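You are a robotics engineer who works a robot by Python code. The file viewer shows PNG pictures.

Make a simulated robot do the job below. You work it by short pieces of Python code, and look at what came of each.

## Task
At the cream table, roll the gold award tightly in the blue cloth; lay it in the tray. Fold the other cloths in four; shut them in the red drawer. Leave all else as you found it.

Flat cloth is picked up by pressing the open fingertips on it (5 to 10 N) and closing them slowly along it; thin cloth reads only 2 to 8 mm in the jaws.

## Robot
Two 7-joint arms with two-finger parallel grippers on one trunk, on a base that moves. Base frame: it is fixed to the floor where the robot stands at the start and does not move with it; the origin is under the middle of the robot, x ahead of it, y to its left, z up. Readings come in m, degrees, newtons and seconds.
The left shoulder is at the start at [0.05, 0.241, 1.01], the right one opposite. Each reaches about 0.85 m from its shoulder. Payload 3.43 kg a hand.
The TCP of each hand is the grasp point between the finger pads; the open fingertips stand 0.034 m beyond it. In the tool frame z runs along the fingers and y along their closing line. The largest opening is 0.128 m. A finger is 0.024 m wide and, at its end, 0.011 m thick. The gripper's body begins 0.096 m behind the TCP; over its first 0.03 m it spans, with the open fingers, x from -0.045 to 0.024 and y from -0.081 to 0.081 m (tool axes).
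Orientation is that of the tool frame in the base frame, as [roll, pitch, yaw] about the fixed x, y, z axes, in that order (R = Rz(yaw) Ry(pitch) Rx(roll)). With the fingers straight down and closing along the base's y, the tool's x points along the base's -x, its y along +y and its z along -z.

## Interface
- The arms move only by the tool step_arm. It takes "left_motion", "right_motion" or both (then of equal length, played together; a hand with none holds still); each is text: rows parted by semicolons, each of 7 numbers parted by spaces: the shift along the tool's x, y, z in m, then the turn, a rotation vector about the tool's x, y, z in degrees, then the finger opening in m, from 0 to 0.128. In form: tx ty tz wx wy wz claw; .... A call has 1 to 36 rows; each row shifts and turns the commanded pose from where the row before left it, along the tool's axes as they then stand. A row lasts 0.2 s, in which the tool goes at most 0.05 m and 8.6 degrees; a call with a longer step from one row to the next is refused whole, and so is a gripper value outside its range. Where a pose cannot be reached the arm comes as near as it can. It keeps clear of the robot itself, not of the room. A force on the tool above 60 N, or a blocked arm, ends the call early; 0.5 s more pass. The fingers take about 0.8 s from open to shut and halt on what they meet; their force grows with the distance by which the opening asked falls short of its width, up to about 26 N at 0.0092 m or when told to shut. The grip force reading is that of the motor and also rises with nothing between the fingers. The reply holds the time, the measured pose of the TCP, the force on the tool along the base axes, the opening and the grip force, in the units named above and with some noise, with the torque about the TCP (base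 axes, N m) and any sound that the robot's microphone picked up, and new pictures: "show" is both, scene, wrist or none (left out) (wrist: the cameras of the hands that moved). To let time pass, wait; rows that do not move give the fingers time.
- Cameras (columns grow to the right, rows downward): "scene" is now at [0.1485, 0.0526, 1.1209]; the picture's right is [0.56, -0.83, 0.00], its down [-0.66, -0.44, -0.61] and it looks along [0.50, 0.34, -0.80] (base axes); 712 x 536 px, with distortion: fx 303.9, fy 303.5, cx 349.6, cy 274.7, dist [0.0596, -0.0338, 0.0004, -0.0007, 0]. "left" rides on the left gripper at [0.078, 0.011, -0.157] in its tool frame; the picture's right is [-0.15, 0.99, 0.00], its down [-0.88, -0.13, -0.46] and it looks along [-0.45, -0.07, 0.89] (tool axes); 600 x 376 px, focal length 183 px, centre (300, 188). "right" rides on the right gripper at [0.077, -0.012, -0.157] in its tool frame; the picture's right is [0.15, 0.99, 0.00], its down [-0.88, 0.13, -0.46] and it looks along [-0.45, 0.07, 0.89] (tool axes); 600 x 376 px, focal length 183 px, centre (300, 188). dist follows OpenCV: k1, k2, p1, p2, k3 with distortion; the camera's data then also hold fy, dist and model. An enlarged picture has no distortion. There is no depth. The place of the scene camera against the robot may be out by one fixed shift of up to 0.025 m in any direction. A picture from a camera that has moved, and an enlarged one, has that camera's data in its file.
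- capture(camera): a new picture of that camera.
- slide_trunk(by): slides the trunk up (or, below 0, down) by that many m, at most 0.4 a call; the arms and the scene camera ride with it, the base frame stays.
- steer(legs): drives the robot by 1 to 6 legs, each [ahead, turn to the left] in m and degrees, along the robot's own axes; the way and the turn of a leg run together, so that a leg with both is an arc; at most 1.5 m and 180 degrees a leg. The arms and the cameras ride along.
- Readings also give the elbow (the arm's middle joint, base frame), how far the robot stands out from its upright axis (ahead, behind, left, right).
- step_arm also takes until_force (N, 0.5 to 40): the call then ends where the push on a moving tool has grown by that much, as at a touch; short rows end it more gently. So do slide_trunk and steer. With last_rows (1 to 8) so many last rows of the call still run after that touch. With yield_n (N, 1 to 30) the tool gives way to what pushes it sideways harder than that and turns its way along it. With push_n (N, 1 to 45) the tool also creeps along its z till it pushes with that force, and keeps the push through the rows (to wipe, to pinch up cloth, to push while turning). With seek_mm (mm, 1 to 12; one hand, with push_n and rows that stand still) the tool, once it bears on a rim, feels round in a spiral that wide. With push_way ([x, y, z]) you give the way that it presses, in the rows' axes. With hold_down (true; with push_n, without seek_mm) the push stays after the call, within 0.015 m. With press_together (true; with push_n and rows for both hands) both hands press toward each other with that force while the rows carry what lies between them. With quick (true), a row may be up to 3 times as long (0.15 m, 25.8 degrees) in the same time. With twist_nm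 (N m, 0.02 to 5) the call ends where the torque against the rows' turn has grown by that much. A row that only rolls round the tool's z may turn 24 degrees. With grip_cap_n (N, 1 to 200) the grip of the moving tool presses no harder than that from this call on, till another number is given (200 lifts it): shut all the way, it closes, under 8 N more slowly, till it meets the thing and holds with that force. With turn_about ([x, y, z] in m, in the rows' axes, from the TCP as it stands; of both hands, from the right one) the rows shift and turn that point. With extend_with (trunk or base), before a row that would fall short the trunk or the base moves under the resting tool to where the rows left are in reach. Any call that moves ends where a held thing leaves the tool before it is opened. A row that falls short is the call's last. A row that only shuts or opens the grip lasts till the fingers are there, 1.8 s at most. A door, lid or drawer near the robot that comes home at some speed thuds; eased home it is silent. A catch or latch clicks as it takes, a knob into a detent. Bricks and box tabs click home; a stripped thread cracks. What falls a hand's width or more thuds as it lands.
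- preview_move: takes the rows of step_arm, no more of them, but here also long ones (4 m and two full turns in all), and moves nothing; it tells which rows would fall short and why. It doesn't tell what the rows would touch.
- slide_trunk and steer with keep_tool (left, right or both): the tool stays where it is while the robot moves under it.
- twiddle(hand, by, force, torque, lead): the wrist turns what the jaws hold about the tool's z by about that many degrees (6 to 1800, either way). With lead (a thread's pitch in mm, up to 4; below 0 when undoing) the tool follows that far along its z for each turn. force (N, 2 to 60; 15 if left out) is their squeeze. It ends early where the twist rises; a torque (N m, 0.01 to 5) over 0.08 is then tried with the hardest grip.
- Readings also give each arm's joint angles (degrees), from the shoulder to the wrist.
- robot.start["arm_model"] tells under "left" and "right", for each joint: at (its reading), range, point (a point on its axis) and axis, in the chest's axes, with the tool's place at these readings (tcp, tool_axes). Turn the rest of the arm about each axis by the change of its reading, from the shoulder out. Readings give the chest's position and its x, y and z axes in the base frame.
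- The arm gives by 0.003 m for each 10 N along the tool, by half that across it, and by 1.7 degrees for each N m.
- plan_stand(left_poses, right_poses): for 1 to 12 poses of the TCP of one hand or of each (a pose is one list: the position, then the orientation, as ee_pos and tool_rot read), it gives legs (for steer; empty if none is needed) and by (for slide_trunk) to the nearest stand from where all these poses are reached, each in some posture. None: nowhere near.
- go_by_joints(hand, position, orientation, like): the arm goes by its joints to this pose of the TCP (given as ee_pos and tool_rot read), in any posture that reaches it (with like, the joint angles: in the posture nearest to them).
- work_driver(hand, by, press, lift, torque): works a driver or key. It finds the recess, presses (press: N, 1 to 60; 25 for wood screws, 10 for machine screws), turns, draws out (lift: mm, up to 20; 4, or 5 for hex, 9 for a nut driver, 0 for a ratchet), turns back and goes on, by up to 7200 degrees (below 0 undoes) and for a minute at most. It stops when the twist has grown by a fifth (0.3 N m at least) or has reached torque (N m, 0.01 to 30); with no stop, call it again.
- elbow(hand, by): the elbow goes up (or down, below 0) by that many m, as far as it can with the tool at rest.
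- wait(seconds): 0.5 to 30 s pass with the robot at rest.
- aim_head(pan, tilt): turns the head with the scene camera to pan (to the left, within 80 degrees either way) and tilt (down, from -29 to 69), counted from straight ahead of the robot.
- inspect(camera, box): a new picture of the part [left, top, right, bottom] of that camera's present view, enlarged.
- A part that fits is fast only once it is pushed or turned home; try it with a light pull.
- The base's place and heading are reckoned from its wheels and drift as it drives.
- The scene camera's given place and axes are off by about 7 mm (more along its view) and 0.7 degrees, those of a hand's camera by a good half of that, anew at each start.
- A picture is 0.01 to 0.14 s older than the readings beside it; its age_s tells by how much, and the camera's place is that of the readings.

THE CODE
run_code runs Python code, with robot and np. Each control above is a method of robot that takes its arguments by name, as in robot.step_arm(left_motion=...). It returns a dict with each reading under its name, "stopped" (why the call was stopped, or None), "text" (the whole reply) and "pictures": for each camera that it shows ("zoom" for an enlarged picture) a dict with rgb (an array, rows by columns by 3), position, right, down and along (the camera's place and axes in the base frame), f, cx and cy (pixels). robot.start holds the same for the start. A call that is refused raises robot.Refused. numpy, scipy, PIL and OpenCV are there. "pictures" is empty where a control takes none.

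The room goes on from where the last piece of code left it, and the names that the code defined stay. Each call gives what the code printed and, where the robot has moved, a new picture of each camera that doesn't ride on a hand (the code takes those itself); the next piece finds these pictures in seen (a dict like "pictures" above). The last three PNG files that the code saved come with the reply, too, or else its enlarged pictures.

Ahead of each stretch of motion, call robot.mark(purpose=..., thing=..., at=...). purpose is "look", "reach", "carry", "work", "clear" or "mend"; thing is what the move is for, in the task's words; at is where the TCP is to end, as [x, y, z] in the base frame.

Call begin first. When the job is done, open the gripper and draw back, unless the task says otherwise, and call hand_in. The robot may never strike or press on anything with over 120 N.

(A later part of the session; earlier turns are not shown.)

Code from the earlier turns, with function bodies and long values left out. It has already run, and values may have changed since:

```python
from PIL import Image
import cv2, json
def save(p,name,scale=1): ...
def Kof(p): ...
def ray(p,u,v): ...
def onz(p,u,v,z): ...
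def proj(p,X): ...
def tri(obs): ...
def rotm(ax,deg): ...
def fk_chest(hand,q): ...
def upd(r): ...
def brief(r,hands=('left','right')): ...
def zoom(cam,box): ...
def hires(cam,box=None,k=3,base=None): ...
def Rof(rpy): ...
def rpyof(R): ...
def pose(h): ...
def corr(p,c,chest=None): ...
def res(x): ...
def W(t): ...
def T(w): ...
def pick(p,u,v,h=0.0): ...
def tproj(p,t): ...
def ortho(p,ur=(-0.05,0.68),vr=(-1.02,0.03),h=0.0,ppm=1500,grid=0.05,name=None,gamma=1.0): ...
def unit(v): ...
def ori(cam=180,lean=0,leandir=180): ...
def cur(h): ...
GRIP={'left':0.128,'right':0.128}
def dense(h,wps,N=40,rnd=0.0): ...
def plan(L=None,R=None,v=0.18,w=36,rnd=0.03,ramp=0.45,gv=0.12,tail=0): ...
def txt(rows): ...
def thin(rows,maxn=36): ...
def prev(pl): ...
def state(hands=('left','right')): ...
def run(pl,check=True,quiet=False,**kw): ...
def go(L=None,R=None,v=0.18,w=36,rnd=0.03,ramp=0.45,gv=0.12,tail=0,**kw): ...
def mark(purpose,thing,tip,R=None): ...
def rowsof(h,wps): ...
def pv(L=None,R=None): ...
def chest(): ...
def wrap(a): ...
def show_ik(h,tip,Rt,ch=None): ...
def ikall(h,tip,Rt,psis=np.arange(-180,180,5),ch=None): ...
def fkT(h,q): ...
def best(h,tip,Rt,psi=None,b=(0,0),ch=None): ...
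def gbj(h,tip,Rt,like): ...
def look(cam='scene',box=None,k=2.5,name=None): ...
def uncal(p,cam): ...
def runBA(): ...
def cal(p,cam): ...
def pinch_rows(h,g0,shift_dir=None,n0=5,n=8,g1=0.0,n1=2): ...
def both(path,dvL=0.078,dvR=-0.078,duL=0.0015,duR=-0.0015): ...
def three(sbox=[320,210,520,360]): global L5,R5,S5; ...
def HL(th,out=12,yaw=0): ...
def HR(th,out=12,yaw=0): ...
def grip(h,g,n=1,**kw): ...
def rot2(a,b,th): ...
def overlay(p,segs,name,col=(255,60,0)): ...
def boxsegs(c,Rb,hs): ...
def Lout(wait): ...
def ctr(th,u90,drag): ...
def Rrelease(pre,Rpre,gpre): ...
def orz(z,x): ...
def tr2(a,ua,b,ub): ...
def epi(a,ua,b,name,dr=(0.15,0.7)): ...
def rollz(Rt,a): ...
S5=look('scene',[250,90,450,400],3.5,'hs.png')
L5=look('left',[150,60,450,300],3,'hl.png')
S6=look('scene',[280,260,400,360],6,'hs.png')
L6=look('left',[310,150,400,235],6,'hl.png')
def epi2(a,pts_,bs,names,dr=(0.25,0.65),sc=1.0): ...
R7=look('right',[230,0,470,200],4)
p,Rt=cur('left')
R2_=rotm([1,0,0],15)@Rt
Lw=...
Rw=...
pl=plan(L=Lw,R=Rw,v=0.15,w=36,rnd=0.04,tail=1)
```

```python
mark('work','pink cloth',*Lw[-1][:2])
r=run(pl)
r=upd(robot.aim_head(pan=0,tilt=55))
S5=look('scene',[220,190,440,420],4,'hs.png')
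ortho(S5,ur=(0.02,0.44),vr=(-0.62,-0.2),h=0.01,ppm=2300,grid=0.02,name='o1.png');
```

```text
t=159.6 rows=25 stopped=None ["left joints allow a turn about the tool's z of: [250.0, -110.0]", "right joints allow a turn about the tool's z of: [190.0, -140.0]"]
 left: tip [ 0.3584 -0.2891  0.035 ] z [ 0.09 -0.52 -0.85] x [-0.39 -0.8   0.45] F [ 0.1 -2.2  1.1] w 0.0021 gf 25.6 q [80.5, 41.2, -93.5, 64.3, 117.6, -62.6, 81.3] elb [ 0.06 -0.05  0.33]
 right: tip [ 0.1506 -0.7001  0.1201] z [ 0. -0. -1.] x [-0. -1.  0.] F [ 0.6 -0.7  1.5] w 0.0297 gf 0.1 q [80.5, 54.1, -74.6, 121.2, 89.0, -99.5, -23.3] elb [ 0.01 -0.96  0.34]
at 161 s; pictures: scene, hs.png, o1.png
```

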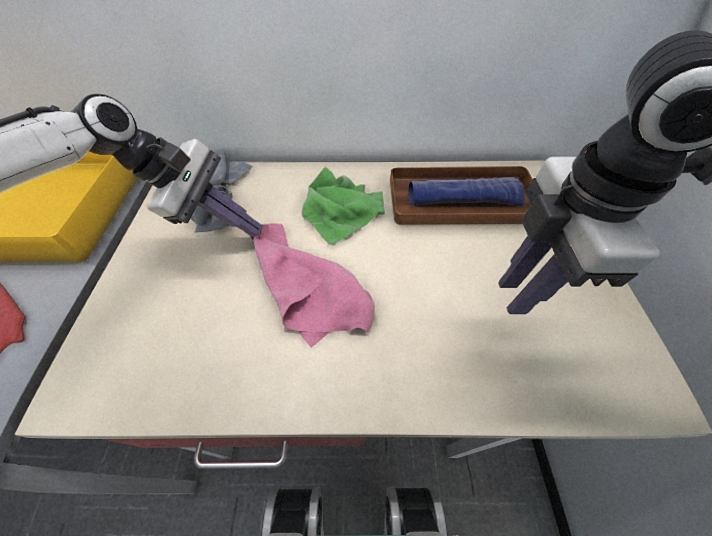

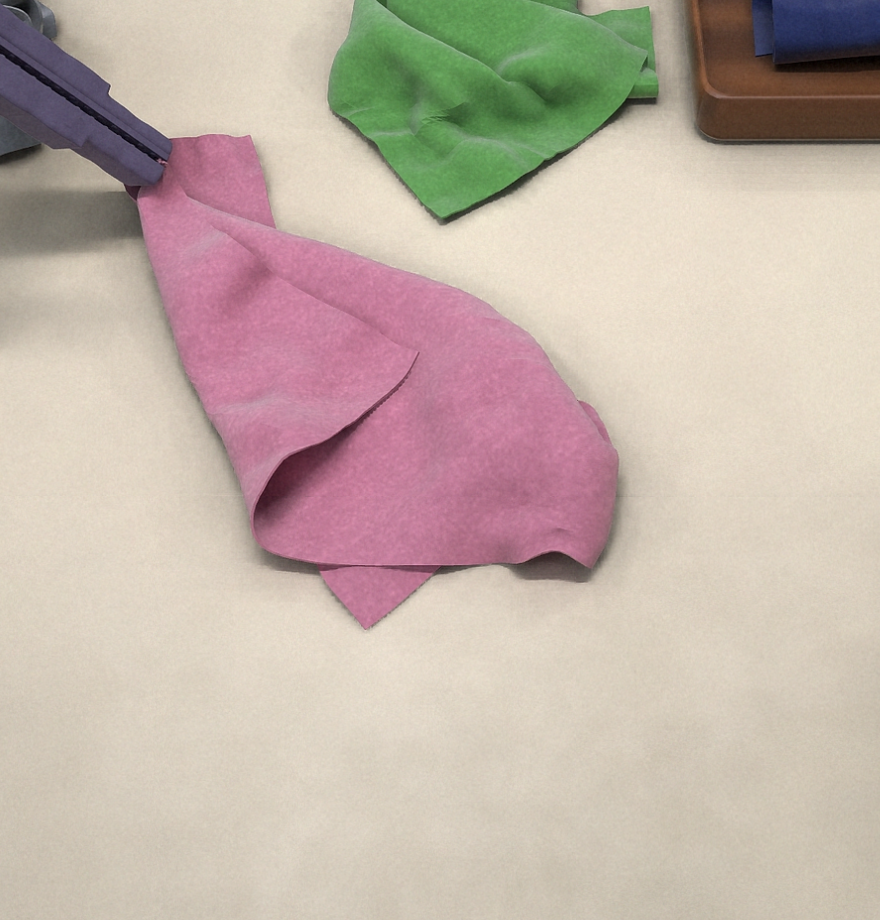

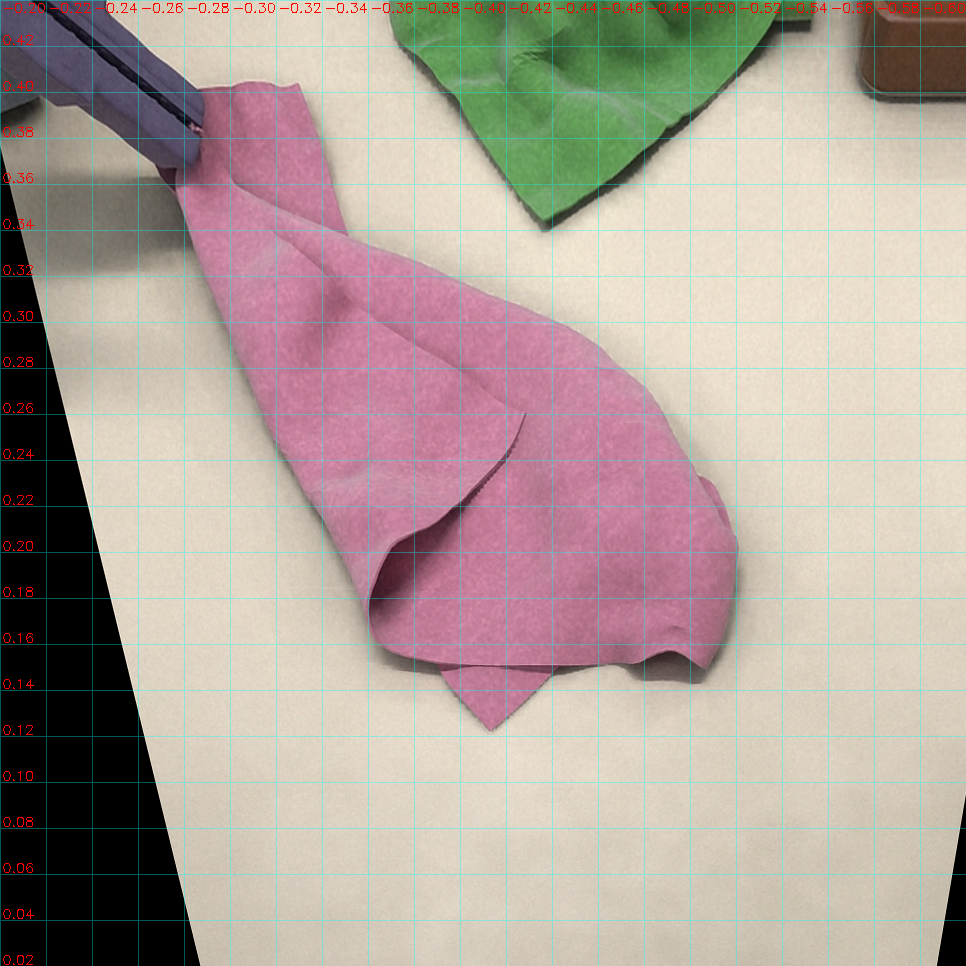

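```python
Bc=pick(S5,250,136,0.003); Yc=pick(S5,367,629,0.003); print(Bc,Yc,np.linalg.norm(Bc-Yc))
p,Rt=cur('left'); GRIP['left']=0.003
mark('clear','pink cloth',p+[0,0.02,0.06])
r=go(L=[(p+[-0.012,0.008,-0.01],None,0.003),(p+[-0.012,0.012,-0.006],None,0.03),(p+[-0.01,0.025,0.04],None,0.03)],v=0.08,gv=0.06,rnd=0.005)
mark('reach','pink cloth',Bc)
Lw=[([0.35,-0.28,0.085],ori(170,12,100)),([0.36,-0.30,0.08],ori(95,8,130)),(Bc+[-0.012,0.012,0.05],ori(20,8,170),0.024)]
Rw=[([0.14,-0.6,0.11],ori(-120)),([0.135,-0.5,0.09],ori(-150)),(Yc+[0.012,0,0.05],ori(-183),0.024)]
r=go(L=Lw,R=Rw,w=40,rnd=0.02,tail=1)
S5=look('scene',[220,190,440,420],4,'hs.png')
L5=look('left',[200,100,400,240],4.5,'hl.png'); R5=look('right',[200,100,400,240],4.5,'hr.png')
```

```text
[ 0.4097 -0.3278  0.003 ] [ 0.1252 -0.4126  0.003 ] 0.2969175758418529
t=163.0 rows=9 stopped=None ["left joints allow a turn about the tool's z of: [260.0, -90.0]"]
 left: tip [ 0.3485 -0.2645  0.0756] z [ 0.1  -0.52 -0.85] x [-0.39 -0.8   0.45] F [ 1.6 -0.3 -1.1] w 0.0297 gf 0.1 q [85.4, 46.4, -94.6, 68.9, 119.1, -65.7, 82.2] elb [ 0.04 -0.03  0.35]
t=169.7 rows=33 stopped=None ["left joints allow a turn about the tool's z of: [40.0, -290.0]", "right joints allow a turn about the tool's z of: [80.0, -260.0]"]
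 left: tip [ 0.3974 -0.3151  0.0525] z [ 0.13 -0.02 -0.99] x [0.93 0.34 0.12] F [-0.8 -0.9  0.5] w 0.0238 gf 0.0 q [87.9, 20.8, -96.4, 57.6, 88.4, -76.1, -123.1] elb [ 0.11 -0.15  0.36]
 right: tip [ 0.1364 -0.4131  0.052 ] z [ 0. -0. -1.] x [-1.    0.05 -0.  ] F [ 0.3 -0.7  1.2] w 0.0238 gf 0.2 q [75.7, 1.6, -84.0, 93.1, 75.9, -96.3, 93.3] elb [ 0.12 -0.71  0.29]
at 170 s; pictures: scene, hs.png, hl.png, hr.png
```

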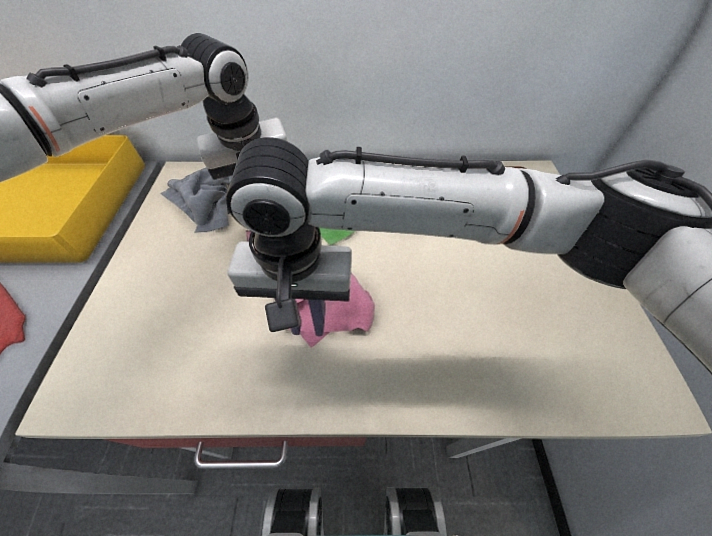

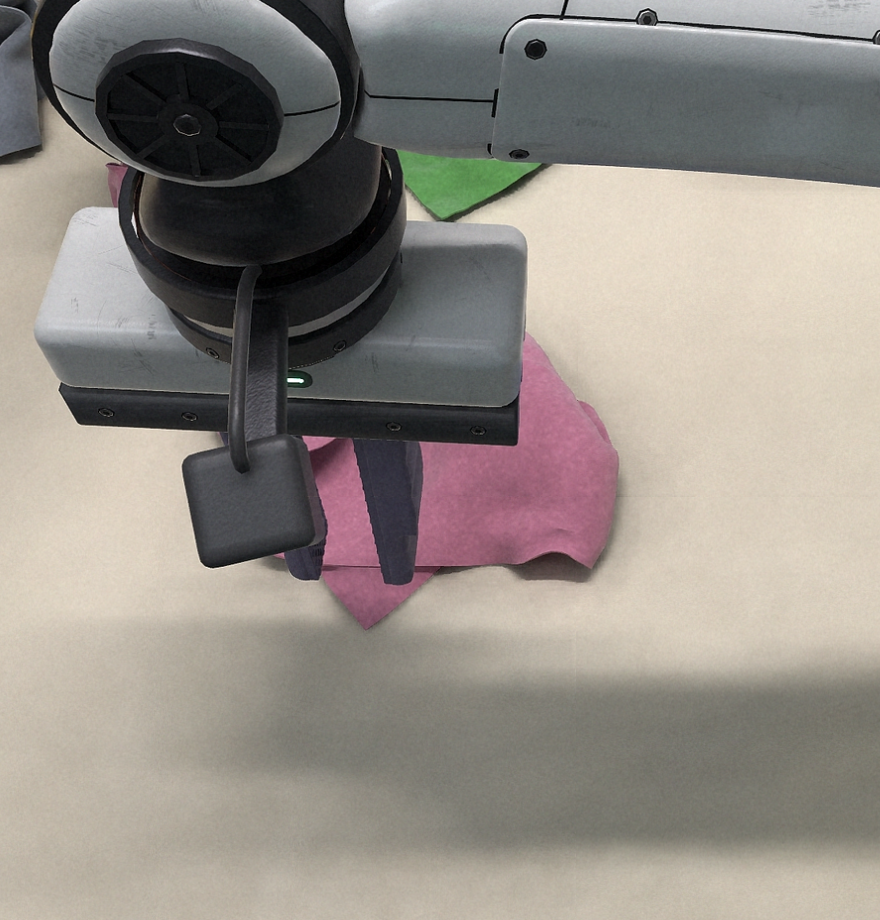

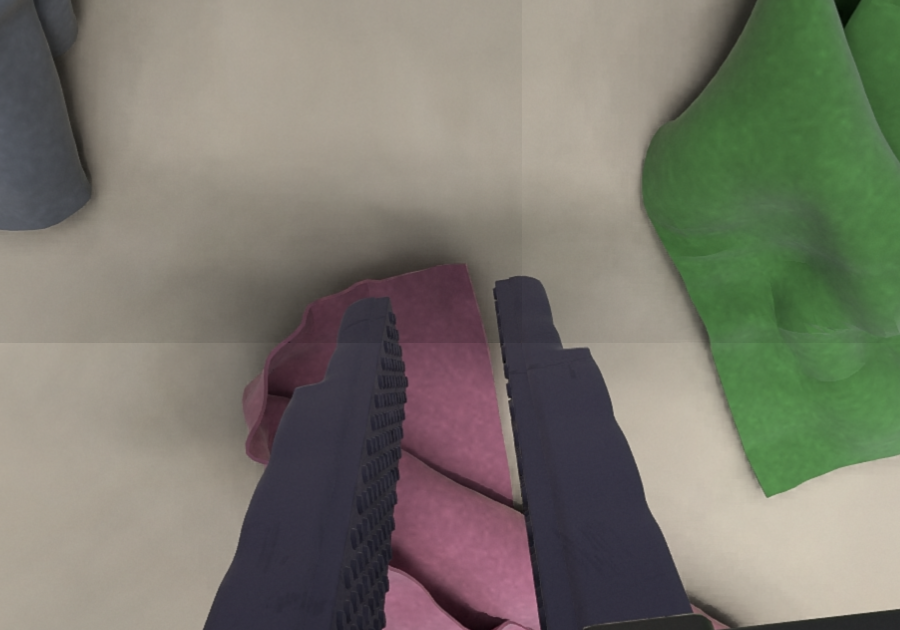

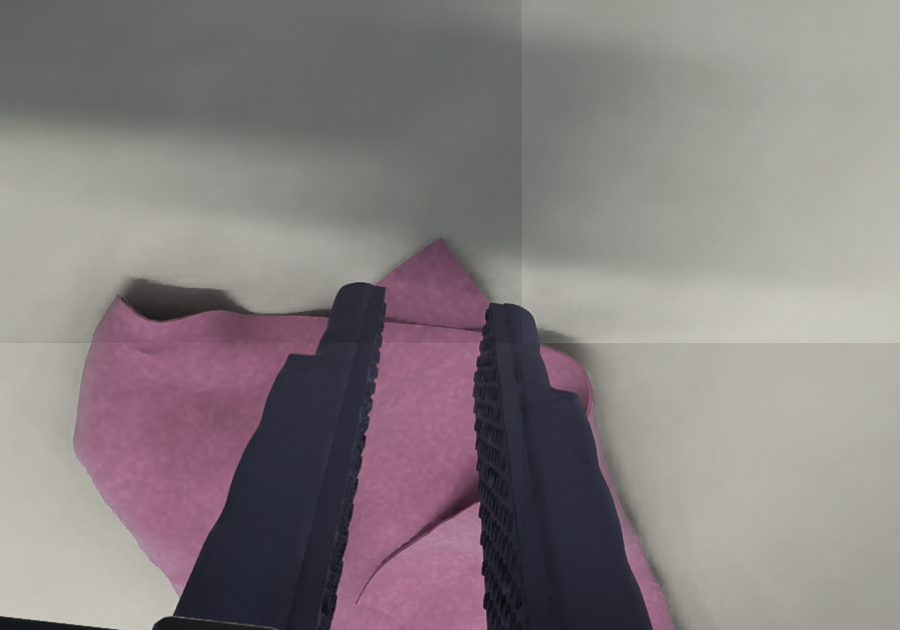

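```python
B1=pick(L5,466,263,0.003); hY=unit(pick(L5,510,490,0.003)-B1); hA=unit(pick(L5,370,282,0.003)-B1)
Y1=pick(R5,442,238,0.003); print(B1,Bc,np.degrees(np.arctan2(hY[1],hY[0])),np.degrees(np.arctan2(hA[1],hA[0])),Y1,Yc,pick(R5,437,325,0.008))
print(tr2(S5,(367,629),R5,(442,238)))
def hd(v): return float(np.degrees(np.arctan2(v[1],v[0])))
def dirh(a): return np.array([np.cos(np.radians(a)),np.sin(np.radians(a)),0])
camL=hd(-hY); nin=dirh(camL+90)
PL=B1+hY*0.014+nin*0.016; PL[2]=0
PR=Y1+dirh(-3)*0.0125; PR[2]=0
RLp=ori(camL); print(PL,PR,camL,show_ik('left',PL,RLp))
```

```text
[ 0.4083 -0.3211  0.003 ] [ 0.4097 -0.3278  0.003 ] -157.66475375071033 111.76143525443241 [ 0.1256 -0.4127  0.003 ] [ 0.1252 -0.4126  0.003 ] [ 0.1513 -0.4118  0.008 ]
(array([ 0.1255, -0.4126,  0.003 ]), 0.0002)
[ 0.3893 -0.3117  0.    ] [ 0.1381 -0.4134  0.    ] 22.335246249289654 
    (0, 0) psi -30..140 best 95 q [82, 12, -96, 39, 91, -79, -131] elb [ 0.12 -0.2   0.33]
    (0, 1) psi -30..140 best 95 q [82, 12, -96, 39, -89, 79, 49] elb [ 0.12 -0.2   0.33]
at 170 s; pictures: none, as the robot has not moved
```

```python
mark('work','pink cloth',PL)
r=go(L=[(PL+[0,0,0.02],RLp),(PL+[0,0,0.004],)],R=[(PR+[0,0,0.02],),(PR+[0,0,0.004],)],v=0.07,rnd=0.005,quiet=True)
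r=run({h:pinch_rows(h,0.024,None,n0=4,n=6,n1=3) for h in('left','right')},push_n=7)
GRIP['left']=GRIP['right']=0.0
L5=look('left',[230,120,370,230],5,'hl.png'); R5=look('right',[230,120,370,230],5,'hr.png')
```

```text
t=180.4 rows=13 stopped=None ["left joints allow a turn about the tool's z of: [40.0, -300.0]", "right joints allow a turn about the tool's z of: [90.0, -260.0]"]
 left: tip [ 0.3902 -0.3123  0.0006] z [ 0.  0. -1.] x [0.92 0.39 0.01] F [-0.2 -0.2  7.7] w 0.0 gf 21.0 q [82.0, 11.7, -95.3, 38.7, 90.3, -79.4, -130.3] elb [ 0.12 -0.2   0.32]
 right: tip [ 0.1383 -0.4127 -0.0006] z [ 0. -0. -1.] x [-1.    0.05 -0.  ] F [ 0.  -0.3  6.4] w 0.0021 gf 25.6 q [70.7, 1.6, -87.8, 90.0, 70.7, -91.7, 90.9] elb [ 0.11 -0.71  0.27]
at 180 s; pictures: scene, hl.png, hr.png
```

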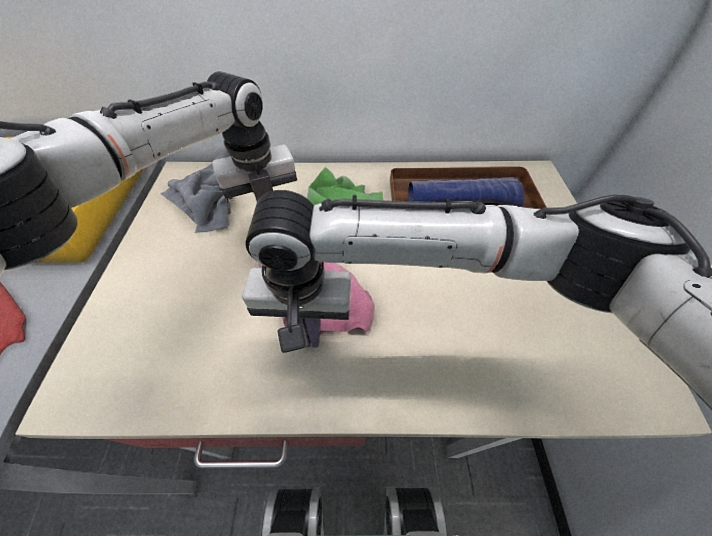

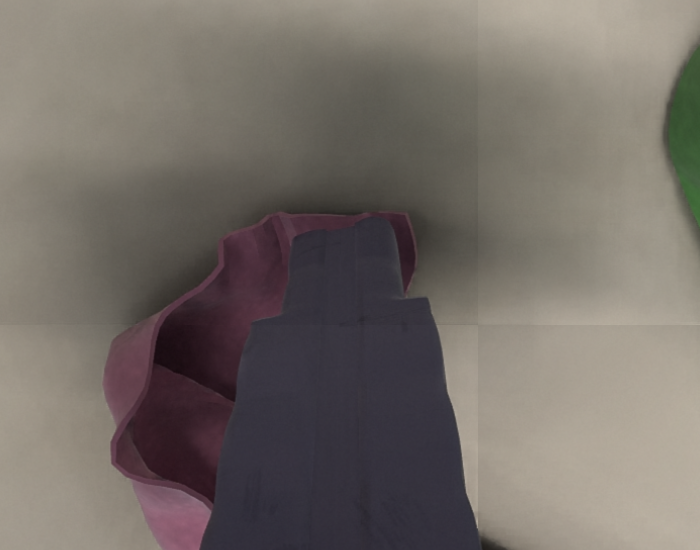

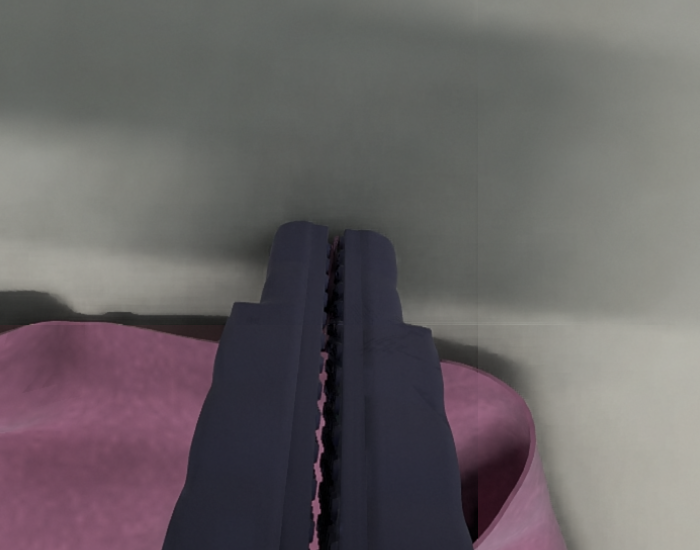

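```python
mark('mend','pink cloth',PL)
r=go(L=[(PL+[0,0,0.014],RLp,0.004),(PL+[0,0,0.016],RLp,0.034)],v=0.06,gv=0.08,rnd=0.003,tail=2)
L5=look('left',[230,120,370,230],5,'hl.png')
```

```text
t=182.4 rows=8 stopped=None ["left joints allow a turn about the tool's z of: [40.0, -300.0]"]
 left: tip [ 0.3887 -0.3119  0.0117] z [-0.01 -0.   -1.  ] x [ 0.93  0.38 -0.01] F [ 0.2 -0.1 -0.3] w 0.0339 gf 0.0 q [82.9, 12.2, -94.6, 39.4, 90.7, -81.1, -130.7] elb [ 0.12 -0.19  0.33]
at 182 s; pictures: scene, hl.png
```

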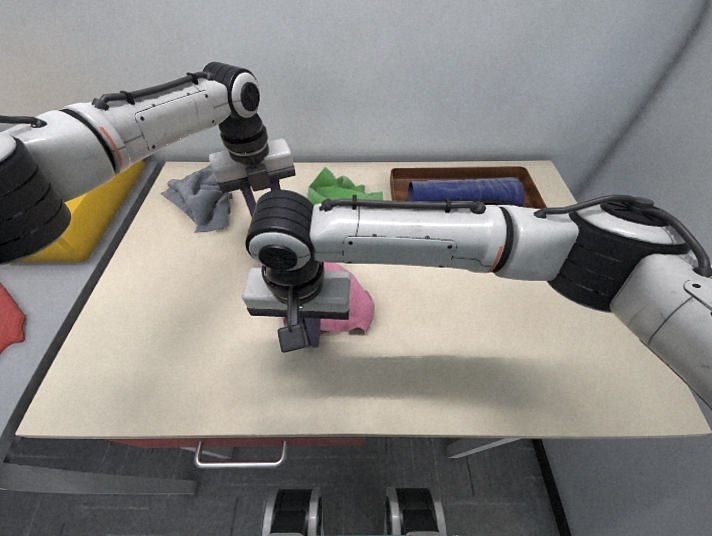

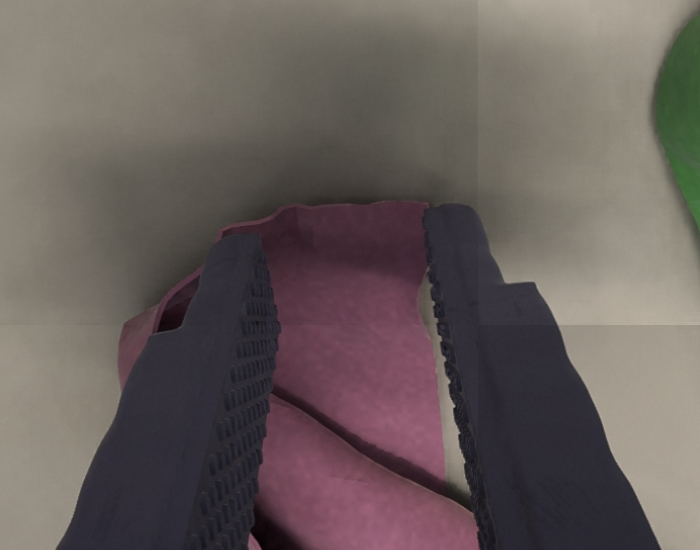

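```python
B1=pick(L5,430,203,0.003); e1=pick(L5,420,300,0.003); print(B1,e1,(B1-PL)@nin,(e1-PL)@nin,(B1-PL)@hY)
PL2=PL+nin*(((B1-PL)@nin)-0.003+0.017)+hY*((B1-PL)@hY+0.013); PL2[2]=0; print(PL2)
r=go(L=[(PL2+[0,0,0.004],)],v=0.05,quiet=True)
r=run({'left':pinch_rows('left',0.034,None,n0=4,n=8,n1=3)},push_n=7); GRIP['left']=0.0
L5=look('left',[230,120,370,230],5,'hl.png')
```

```text
[ 0.4067 -0.3266  0.003 ] [ 0.3834 -0.3308  0.003 ] -0.020423016762731425 -0.015496941182672277 -0.01043880767714432
[ 0.3893 -0.3186  0.    ]
t=193.6 rows=15 stopped=None ["left joints allow a turn about the tool's z of: [40.0, -300.0]"]
 left: tip [ 0.3902 -0.3187  0.0004] z [-0.  0. -1.] x [0.93 0.38 0.  ] F [-0.7  0.8  6.9] w 0.0032 gf 5.3 q [81.6, 10.5, -94.4, 37.4, 89.6, -80.0, -130.9] elb [ 0.12 -0.2   0.32]
at 194 s; pictures: scene, hl.png
```

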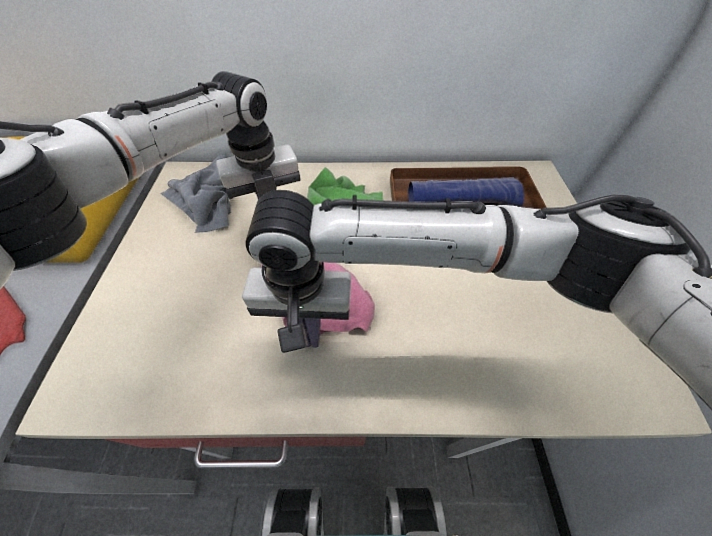

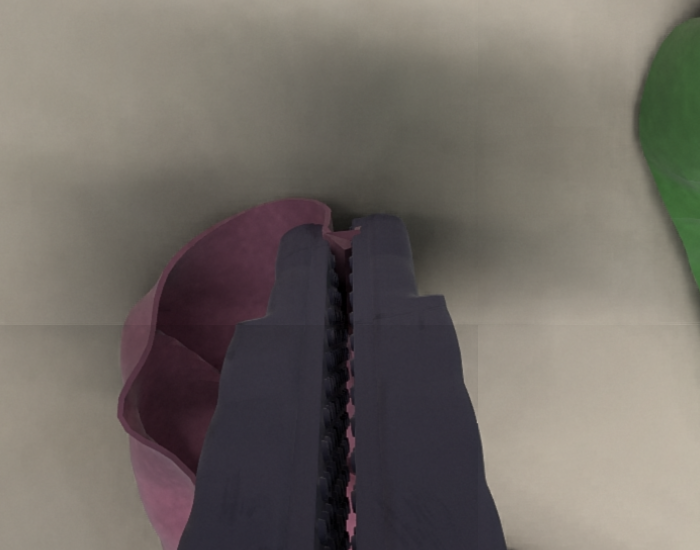

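```python
def pair(c,heading,d,h):
    e=dirh(heading); c=np.array([c[0],c[1],h]); return c+e*d/2,c-e*d/2
pL,_=cur('left'); pR,_=cur('right'); c=(pL+pR)/2; print(c,hd(pL-pR),np.linalg.norm(pL-pR))
seq=[((0.26,-0.375),24,0.262,0.07,3),((0.24,-0.42),50,0.26,0.19,12),((0.22,-0.47),78,0.262,0.29,22),((0.22,-0.485),90,0.266,0.34,26)]
Lw=[];Rw=[]
for i,(cc,a,d,h,ln) in enumerate(seq):
    l,r_=pair(cc,a,d,h); f=(a-20.5)/69.5
    Lw.append((l,ori(a,ln,a),0.0)); Rw.append((r_,ori(-183+f*93,ln,a+180),0.0))
mark('work','pink cloth',*Lw[-1][:2])
r=go(L=Lw,R=Rw,v=0.17,rnd=0.05,tail=3)
r=upd(robot.aim_head(pan=0,tilt=47))
S5=look('scene',[170,100,550,420],2.6,'hs.png')
L5=look('left',[170,0,430,230],3.5,'hl.png'); R5=look('right',[170,0,430,230],3.5,'hr.png')
```

```text
[ 0.2643 -0.3656 -0.0001] 20.432429846839295 0.26865862677788693
t=197.9 rows=21 stopped=None ["left joints allow a turn about the tool's z of: [140.0, -230.0]", "right joints allow a turn about the tool's z of: [210.0, -140.0]"]
 left: tip [ 0.221  -0.3503  0.3366] z [-0.   -0.44 -0.9 ] x [ 0.    0.9  -0.44] F [ 2.2 -0.4 -0.4] w 0.0028 gf 4.9 q [107.6, 44.5, -76.1, 90.0, 120.8, -94.9, -35.7] elb [ 0.03 -0.04  0.44]
 right: tip [ 0.2193 -0.6199  0.3383] z [-0.    0.44 -0.9 ] x [-0.   -0.9  -0.44] F [ 2.2 -0.7 -1.3] w 0.0021 gf 26.1 q [95.6, 42.1, -57.4, 91.1, 112.1, -104.3, -30.2] elb [ 0.06 -0.92  0.4 ]
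at 199 s; pictures: scene, hs.png, hl.png, hr.png
```

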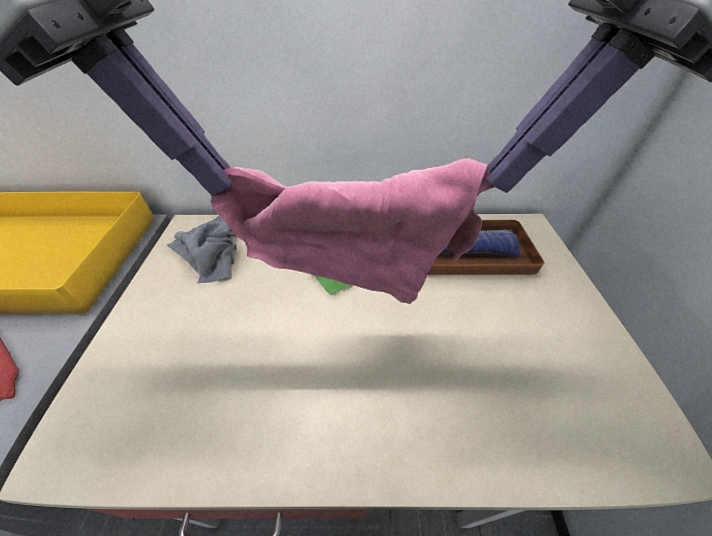

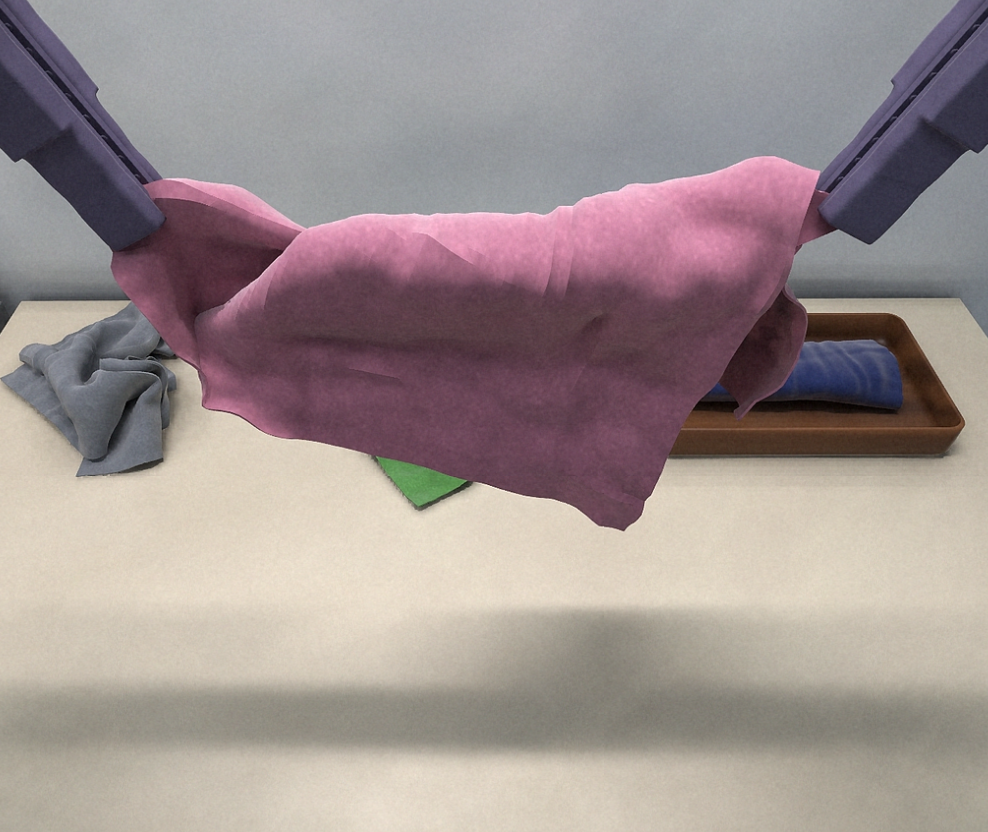

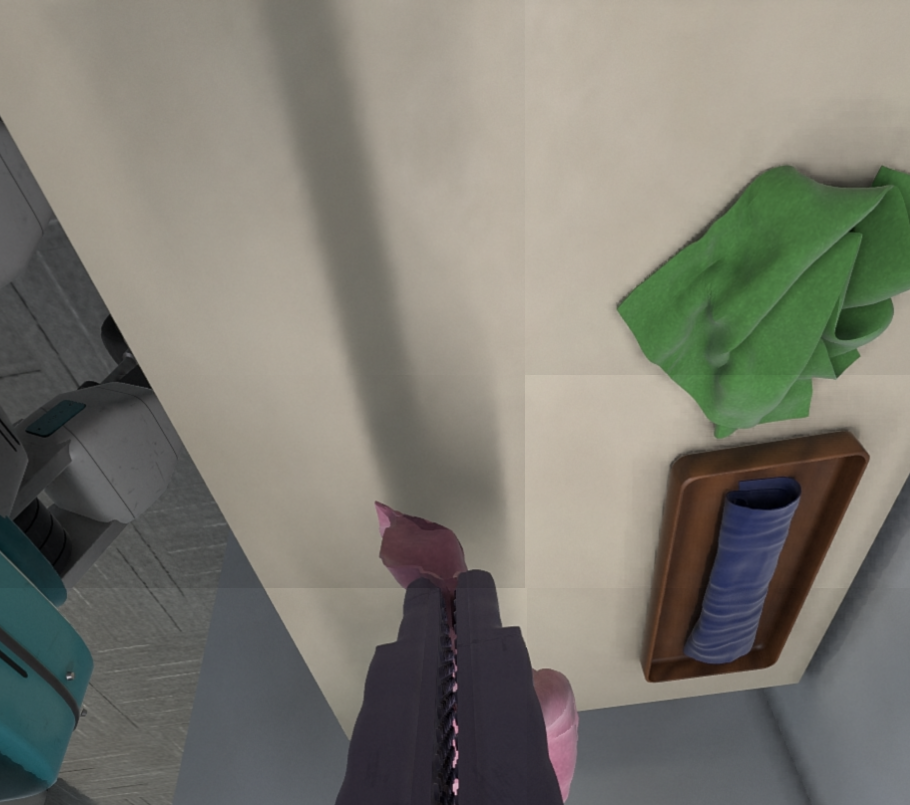

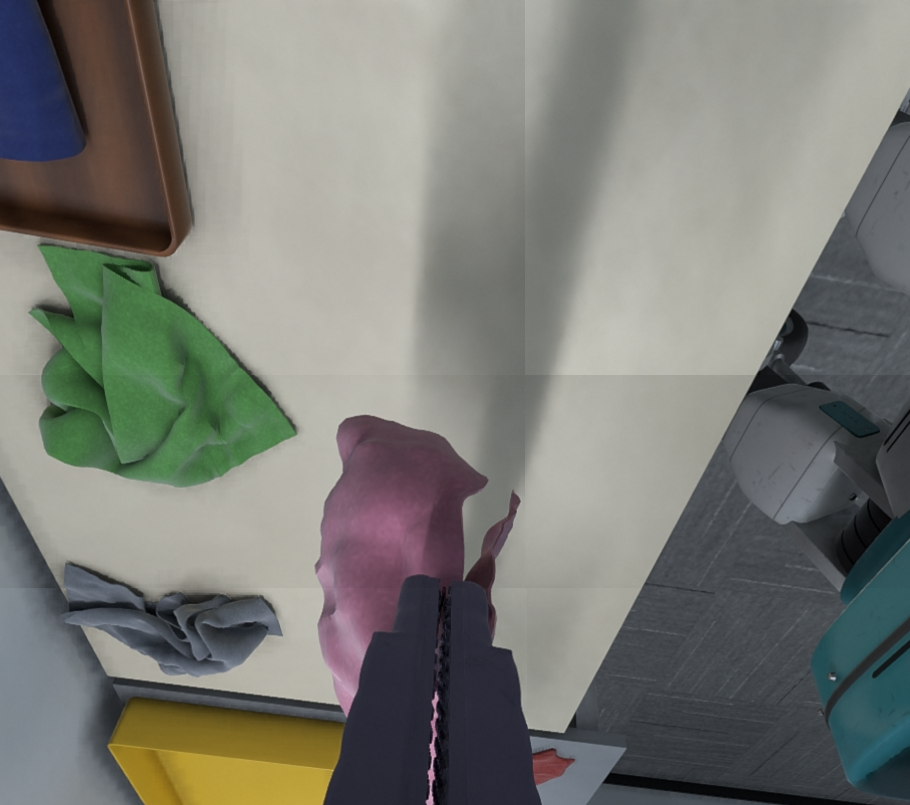

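```python
def sym(u,h,ln,vc=-0.485,d=0.266,camL=90,camR=-90,g=0.0):
    return ([u,vc+d/2,h],ori(camL,ln,90),g),([u,vc-d/2,h],ori(camR,ln,-90),g)
ws=[sym(0.18,0.2,18),sym(0.18,0.125,14),sym(0.23,0.08,12),sym(0.285,0.022,10)]
mark('mend','pink cloth',*ws[-1][1][:2])
r=go(L=[w[0] for w in ws],R=[w[1] for w in ws],v=[0.18,0.15,0.12,0.1],rnd=0.03,tail=1)
p,Rt=cur('right'); GRIP['right']=0.003
r=go(R=[(p+[0,-0.004,0],None,0.03),(p+[0,-0.04,0.035],None,0.03),([0.2,-0.68,0.09],ori(-120,5,-100),0.03)],v=[0.05,0.12,0.15],gv=0.08,rnd=0.015)
r=upd(robot.aim_head(pan=0,tilt=55))
S5=look('scene',[260,220,480,400],4,'hs.png')
ortho(S5,ur=(0.06,0.38),vr=(-0.68,-0.28),h=0.004,ppm=2300,grid=0.02,name='o1.png');
```

```text
t=203.1 rows=17 stopped=None ["left joints allow a turn about the tool's z of: [130.0, -210.0]", "right joints allow a turn about the tool's z of: [210.0, -130.0]"]
 left: tip [ 0.2841 -0.3505  0.022 ] z [ 0.   -0.17 -0.99] x [-0.    0.99 -0.17] F [-1.3 -1.7  0.9] w 0.0028 gf 4.9 q [82.9, 33.2, -94.0, 83.8, 91.2, -73.9, -40.4] elb [ 0.08 -0.09  0.33]
 right: tip [ 0.2857 -0.6183  0.022 ] z [ 0.    0.18 -0.98] x [-0.   -0.98 -0.18] F [-0.1  0.   1.3] w 0.0021 gf 26.4 q [71.2, 33.9, -76.5, 84.6, 80.7, -83.4, -41.2] elb [ 0.07 -0.88  0.29]
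t=205.7 rows=11 stopped=None ["right joints allow a turn about the tool's z of: [170.0, -170.0]"]
 right: tip [ 0.2    -0.6798  0.0906] z [ 0.01  0.09 -1.  ] x [-0.5  -0.86 -0.08] F [ 0.8 -0.9 -0.1] w 0.0283 gf 0.1 q [76.1, 50.2, -74.4, 110.7, 85.2, -92.9, -0.3] elb [ 0.03 -0.95  0.32]
at 207 s; pictures: scene, hs.png, o1.png
```

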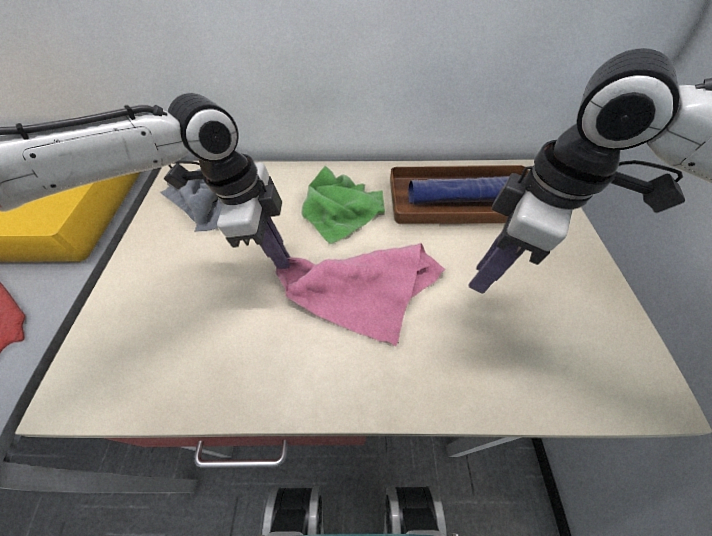

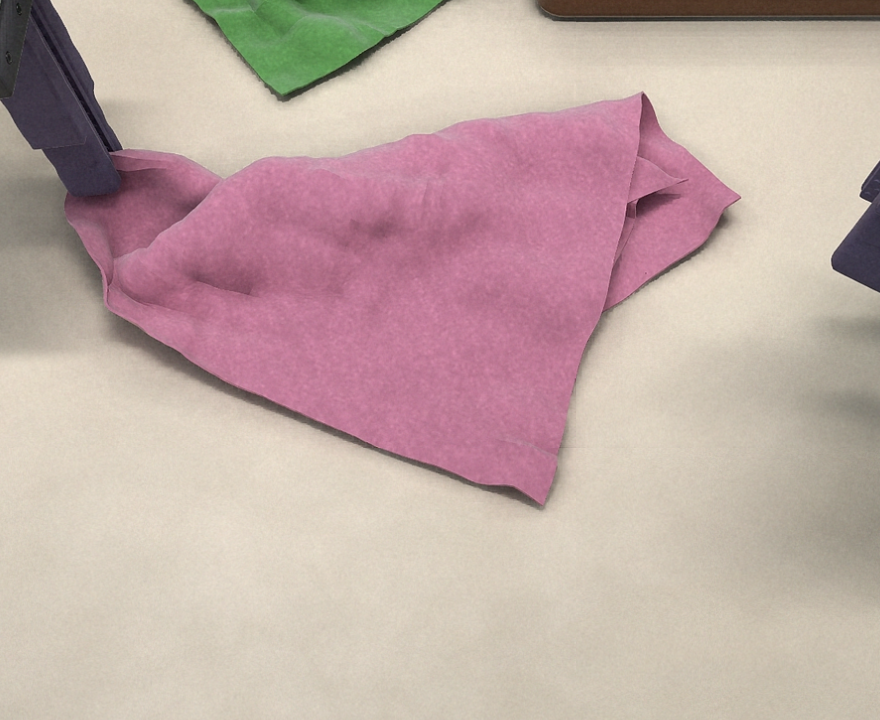

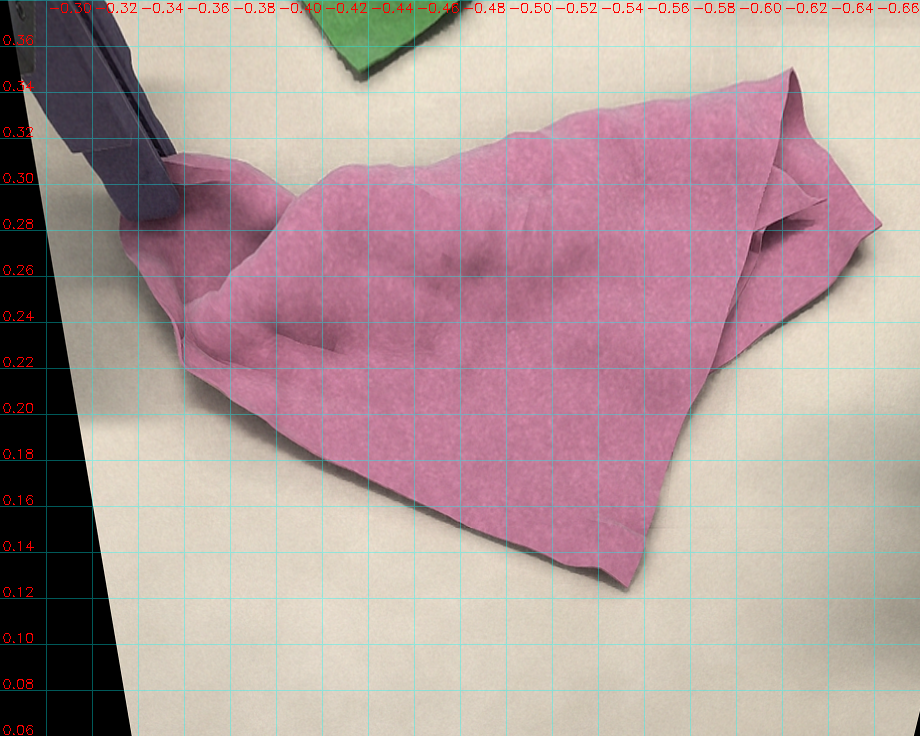

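```python
def pinch_rows(h,g0,shift_dir=None,n0=4,n=6,n1=3,glast=0.009):
    Rt=cur(h)[1]; d=np.zeros(3) if shift_dir is None else Rt.T@np.array(shift_dir,float)*(g0-0.004)/2/n
    gs=list(np.linspace(g0,glast,n)[1:])+[0.0]
    return np.array([np.r_[np.zeros(6),g0]]*n0+[np.r_[d,0,0,0,g] for g in gs]+[np.r_[np.zeros(6),0.0]]*n1)
Xc=pick(S5,543,504,0.004); print(Xc)
PR=Xc+dirh(25)*0.015; PR[2]=0
mark('reach','pink cloth',PR)
r=go(R=[(PR+[0,-0.01,0.045],ori(-155),0.03),(PR+[0,0,0.004],)],v=[0.16,0.07],rnd=0.02,quiet=True)
mark('work','pink cloth',PR)
r=run({'right':pinch_rows('right',0.03)},push_n=7); GRIP['right']=0.0
R5=look('right',[230,120,370,230],5,'hr.png')
```

```text
[ 0.1251 -0.5529  0.004 ]
t=217.6 rows=13 stopped=None ["right joints allow a turn about the tool's z of: [120.0, -230.0]"]
 right: tip [ 0.1394 -0.5464 -0.0007] z [ 0.  0. -1.] x [-0.91 -0.42 -0.01] F [-0.9  0.5  6.9] w 0.0024 gf 9.1 q [66.9, 26.2, -83.4, 110.5, 69.1, -93.4, 57.9] elb [ 0.08 -0.84  0.26]
at 218 s; pictures: scene, hr.png
```

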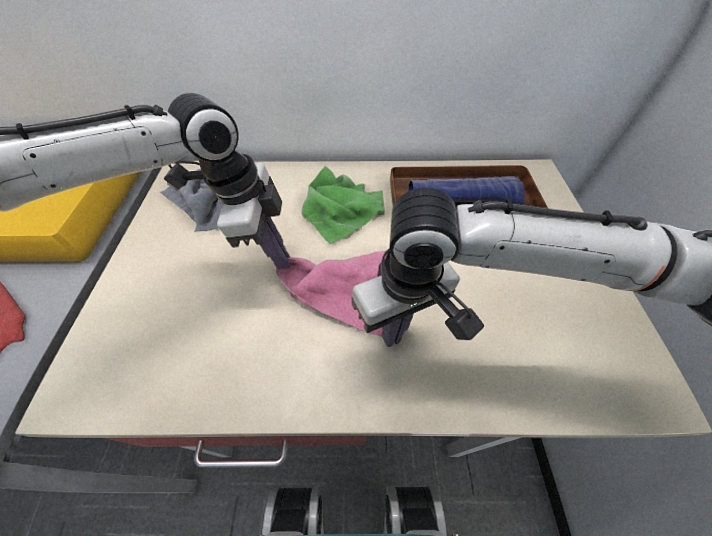

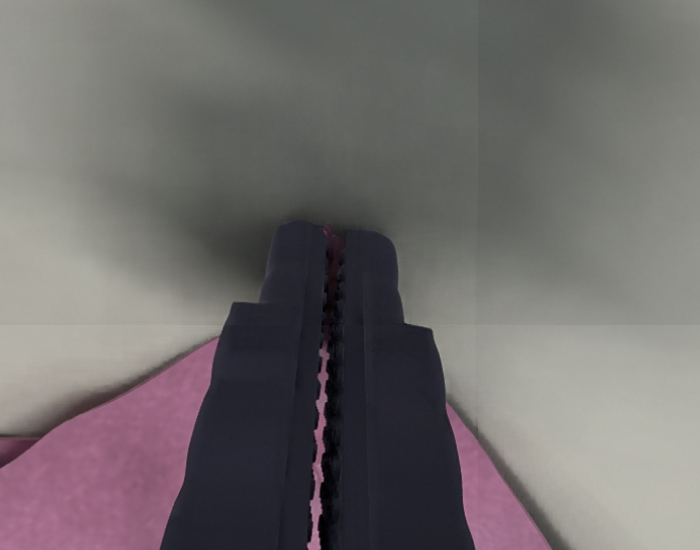

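```python
pL,_=cur('left'); pR,_=cur('right'); print((pL+pR)/2,hd(pL-pR),np.linalg.norm(pL-pR))
seq=[((0.2,-0.45),60,0.25,0.08,10,100,-150),((0.19,-0.47),78,0.26,0.2,16,118,-138),((0.2,-0.485),90,0.268,0.34,25,130,-128)]
Lw=[];Rw=[]
for cc,a,d,h,ln,cl,cr in seq:
    l,r_=pair(cc,a,d,h); Lw.append((l,ori(cl,ln,90),0.0)); Rw.append((r_,ori(cr,ln,-90),0.0))
mark('work','pink cloth',*Lw[-1][:2])
r=go(L=Lw,R=Rw,v=0.17,rnd=0.05,tail=3)
r=upd(robot.aim_head(pan=0,tilt=50))
S5=look('scene',[170,100,550,440],2.6,'hs.png')
L5=look('left',[150,0,450,230],3,'hl.png'); R5=look('right',[150,0,450,230],3,'hr.png')
```

```text
[ 0.2116 -0.4483  0.0108] 53.64384874150635 0.24457399406510413
t=220.9 rows=16 stopped=None ["left joints allow a turn about the tool's z of: [180.0, -190.0]", "right joints allow a turn about the tool's z of: [170.0, -180.0]"]
 left: tip [ 0.2016 -0.3515  0.3402] z [-0.   -0.42 -0.91] x [-0.64  0.7  -0.33] F [ 1.3 -1.  -0.7] w 0.0032 gf 4.6 q [110.5, 46.0, -78.1, 94.3, 122.5, -94.1, 6.9] elb [ 0.03 -0.03  0.45]
 right: tip [ 0.2002 -0.6171  0.3377] z [-0.01  0.42 -0.91] x [-0.61 -0.72 -0.33] F [2.3 1.  1.8] w 0.0024 gf 9.5 q [97.1, 43.2, -58.9, 95.3, 113.8, -103.9, 10.6] elb [ 0.05 -0.92  0.41]
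at 223 s; pictures: scene, hs.png, hl.png, hr.png
```

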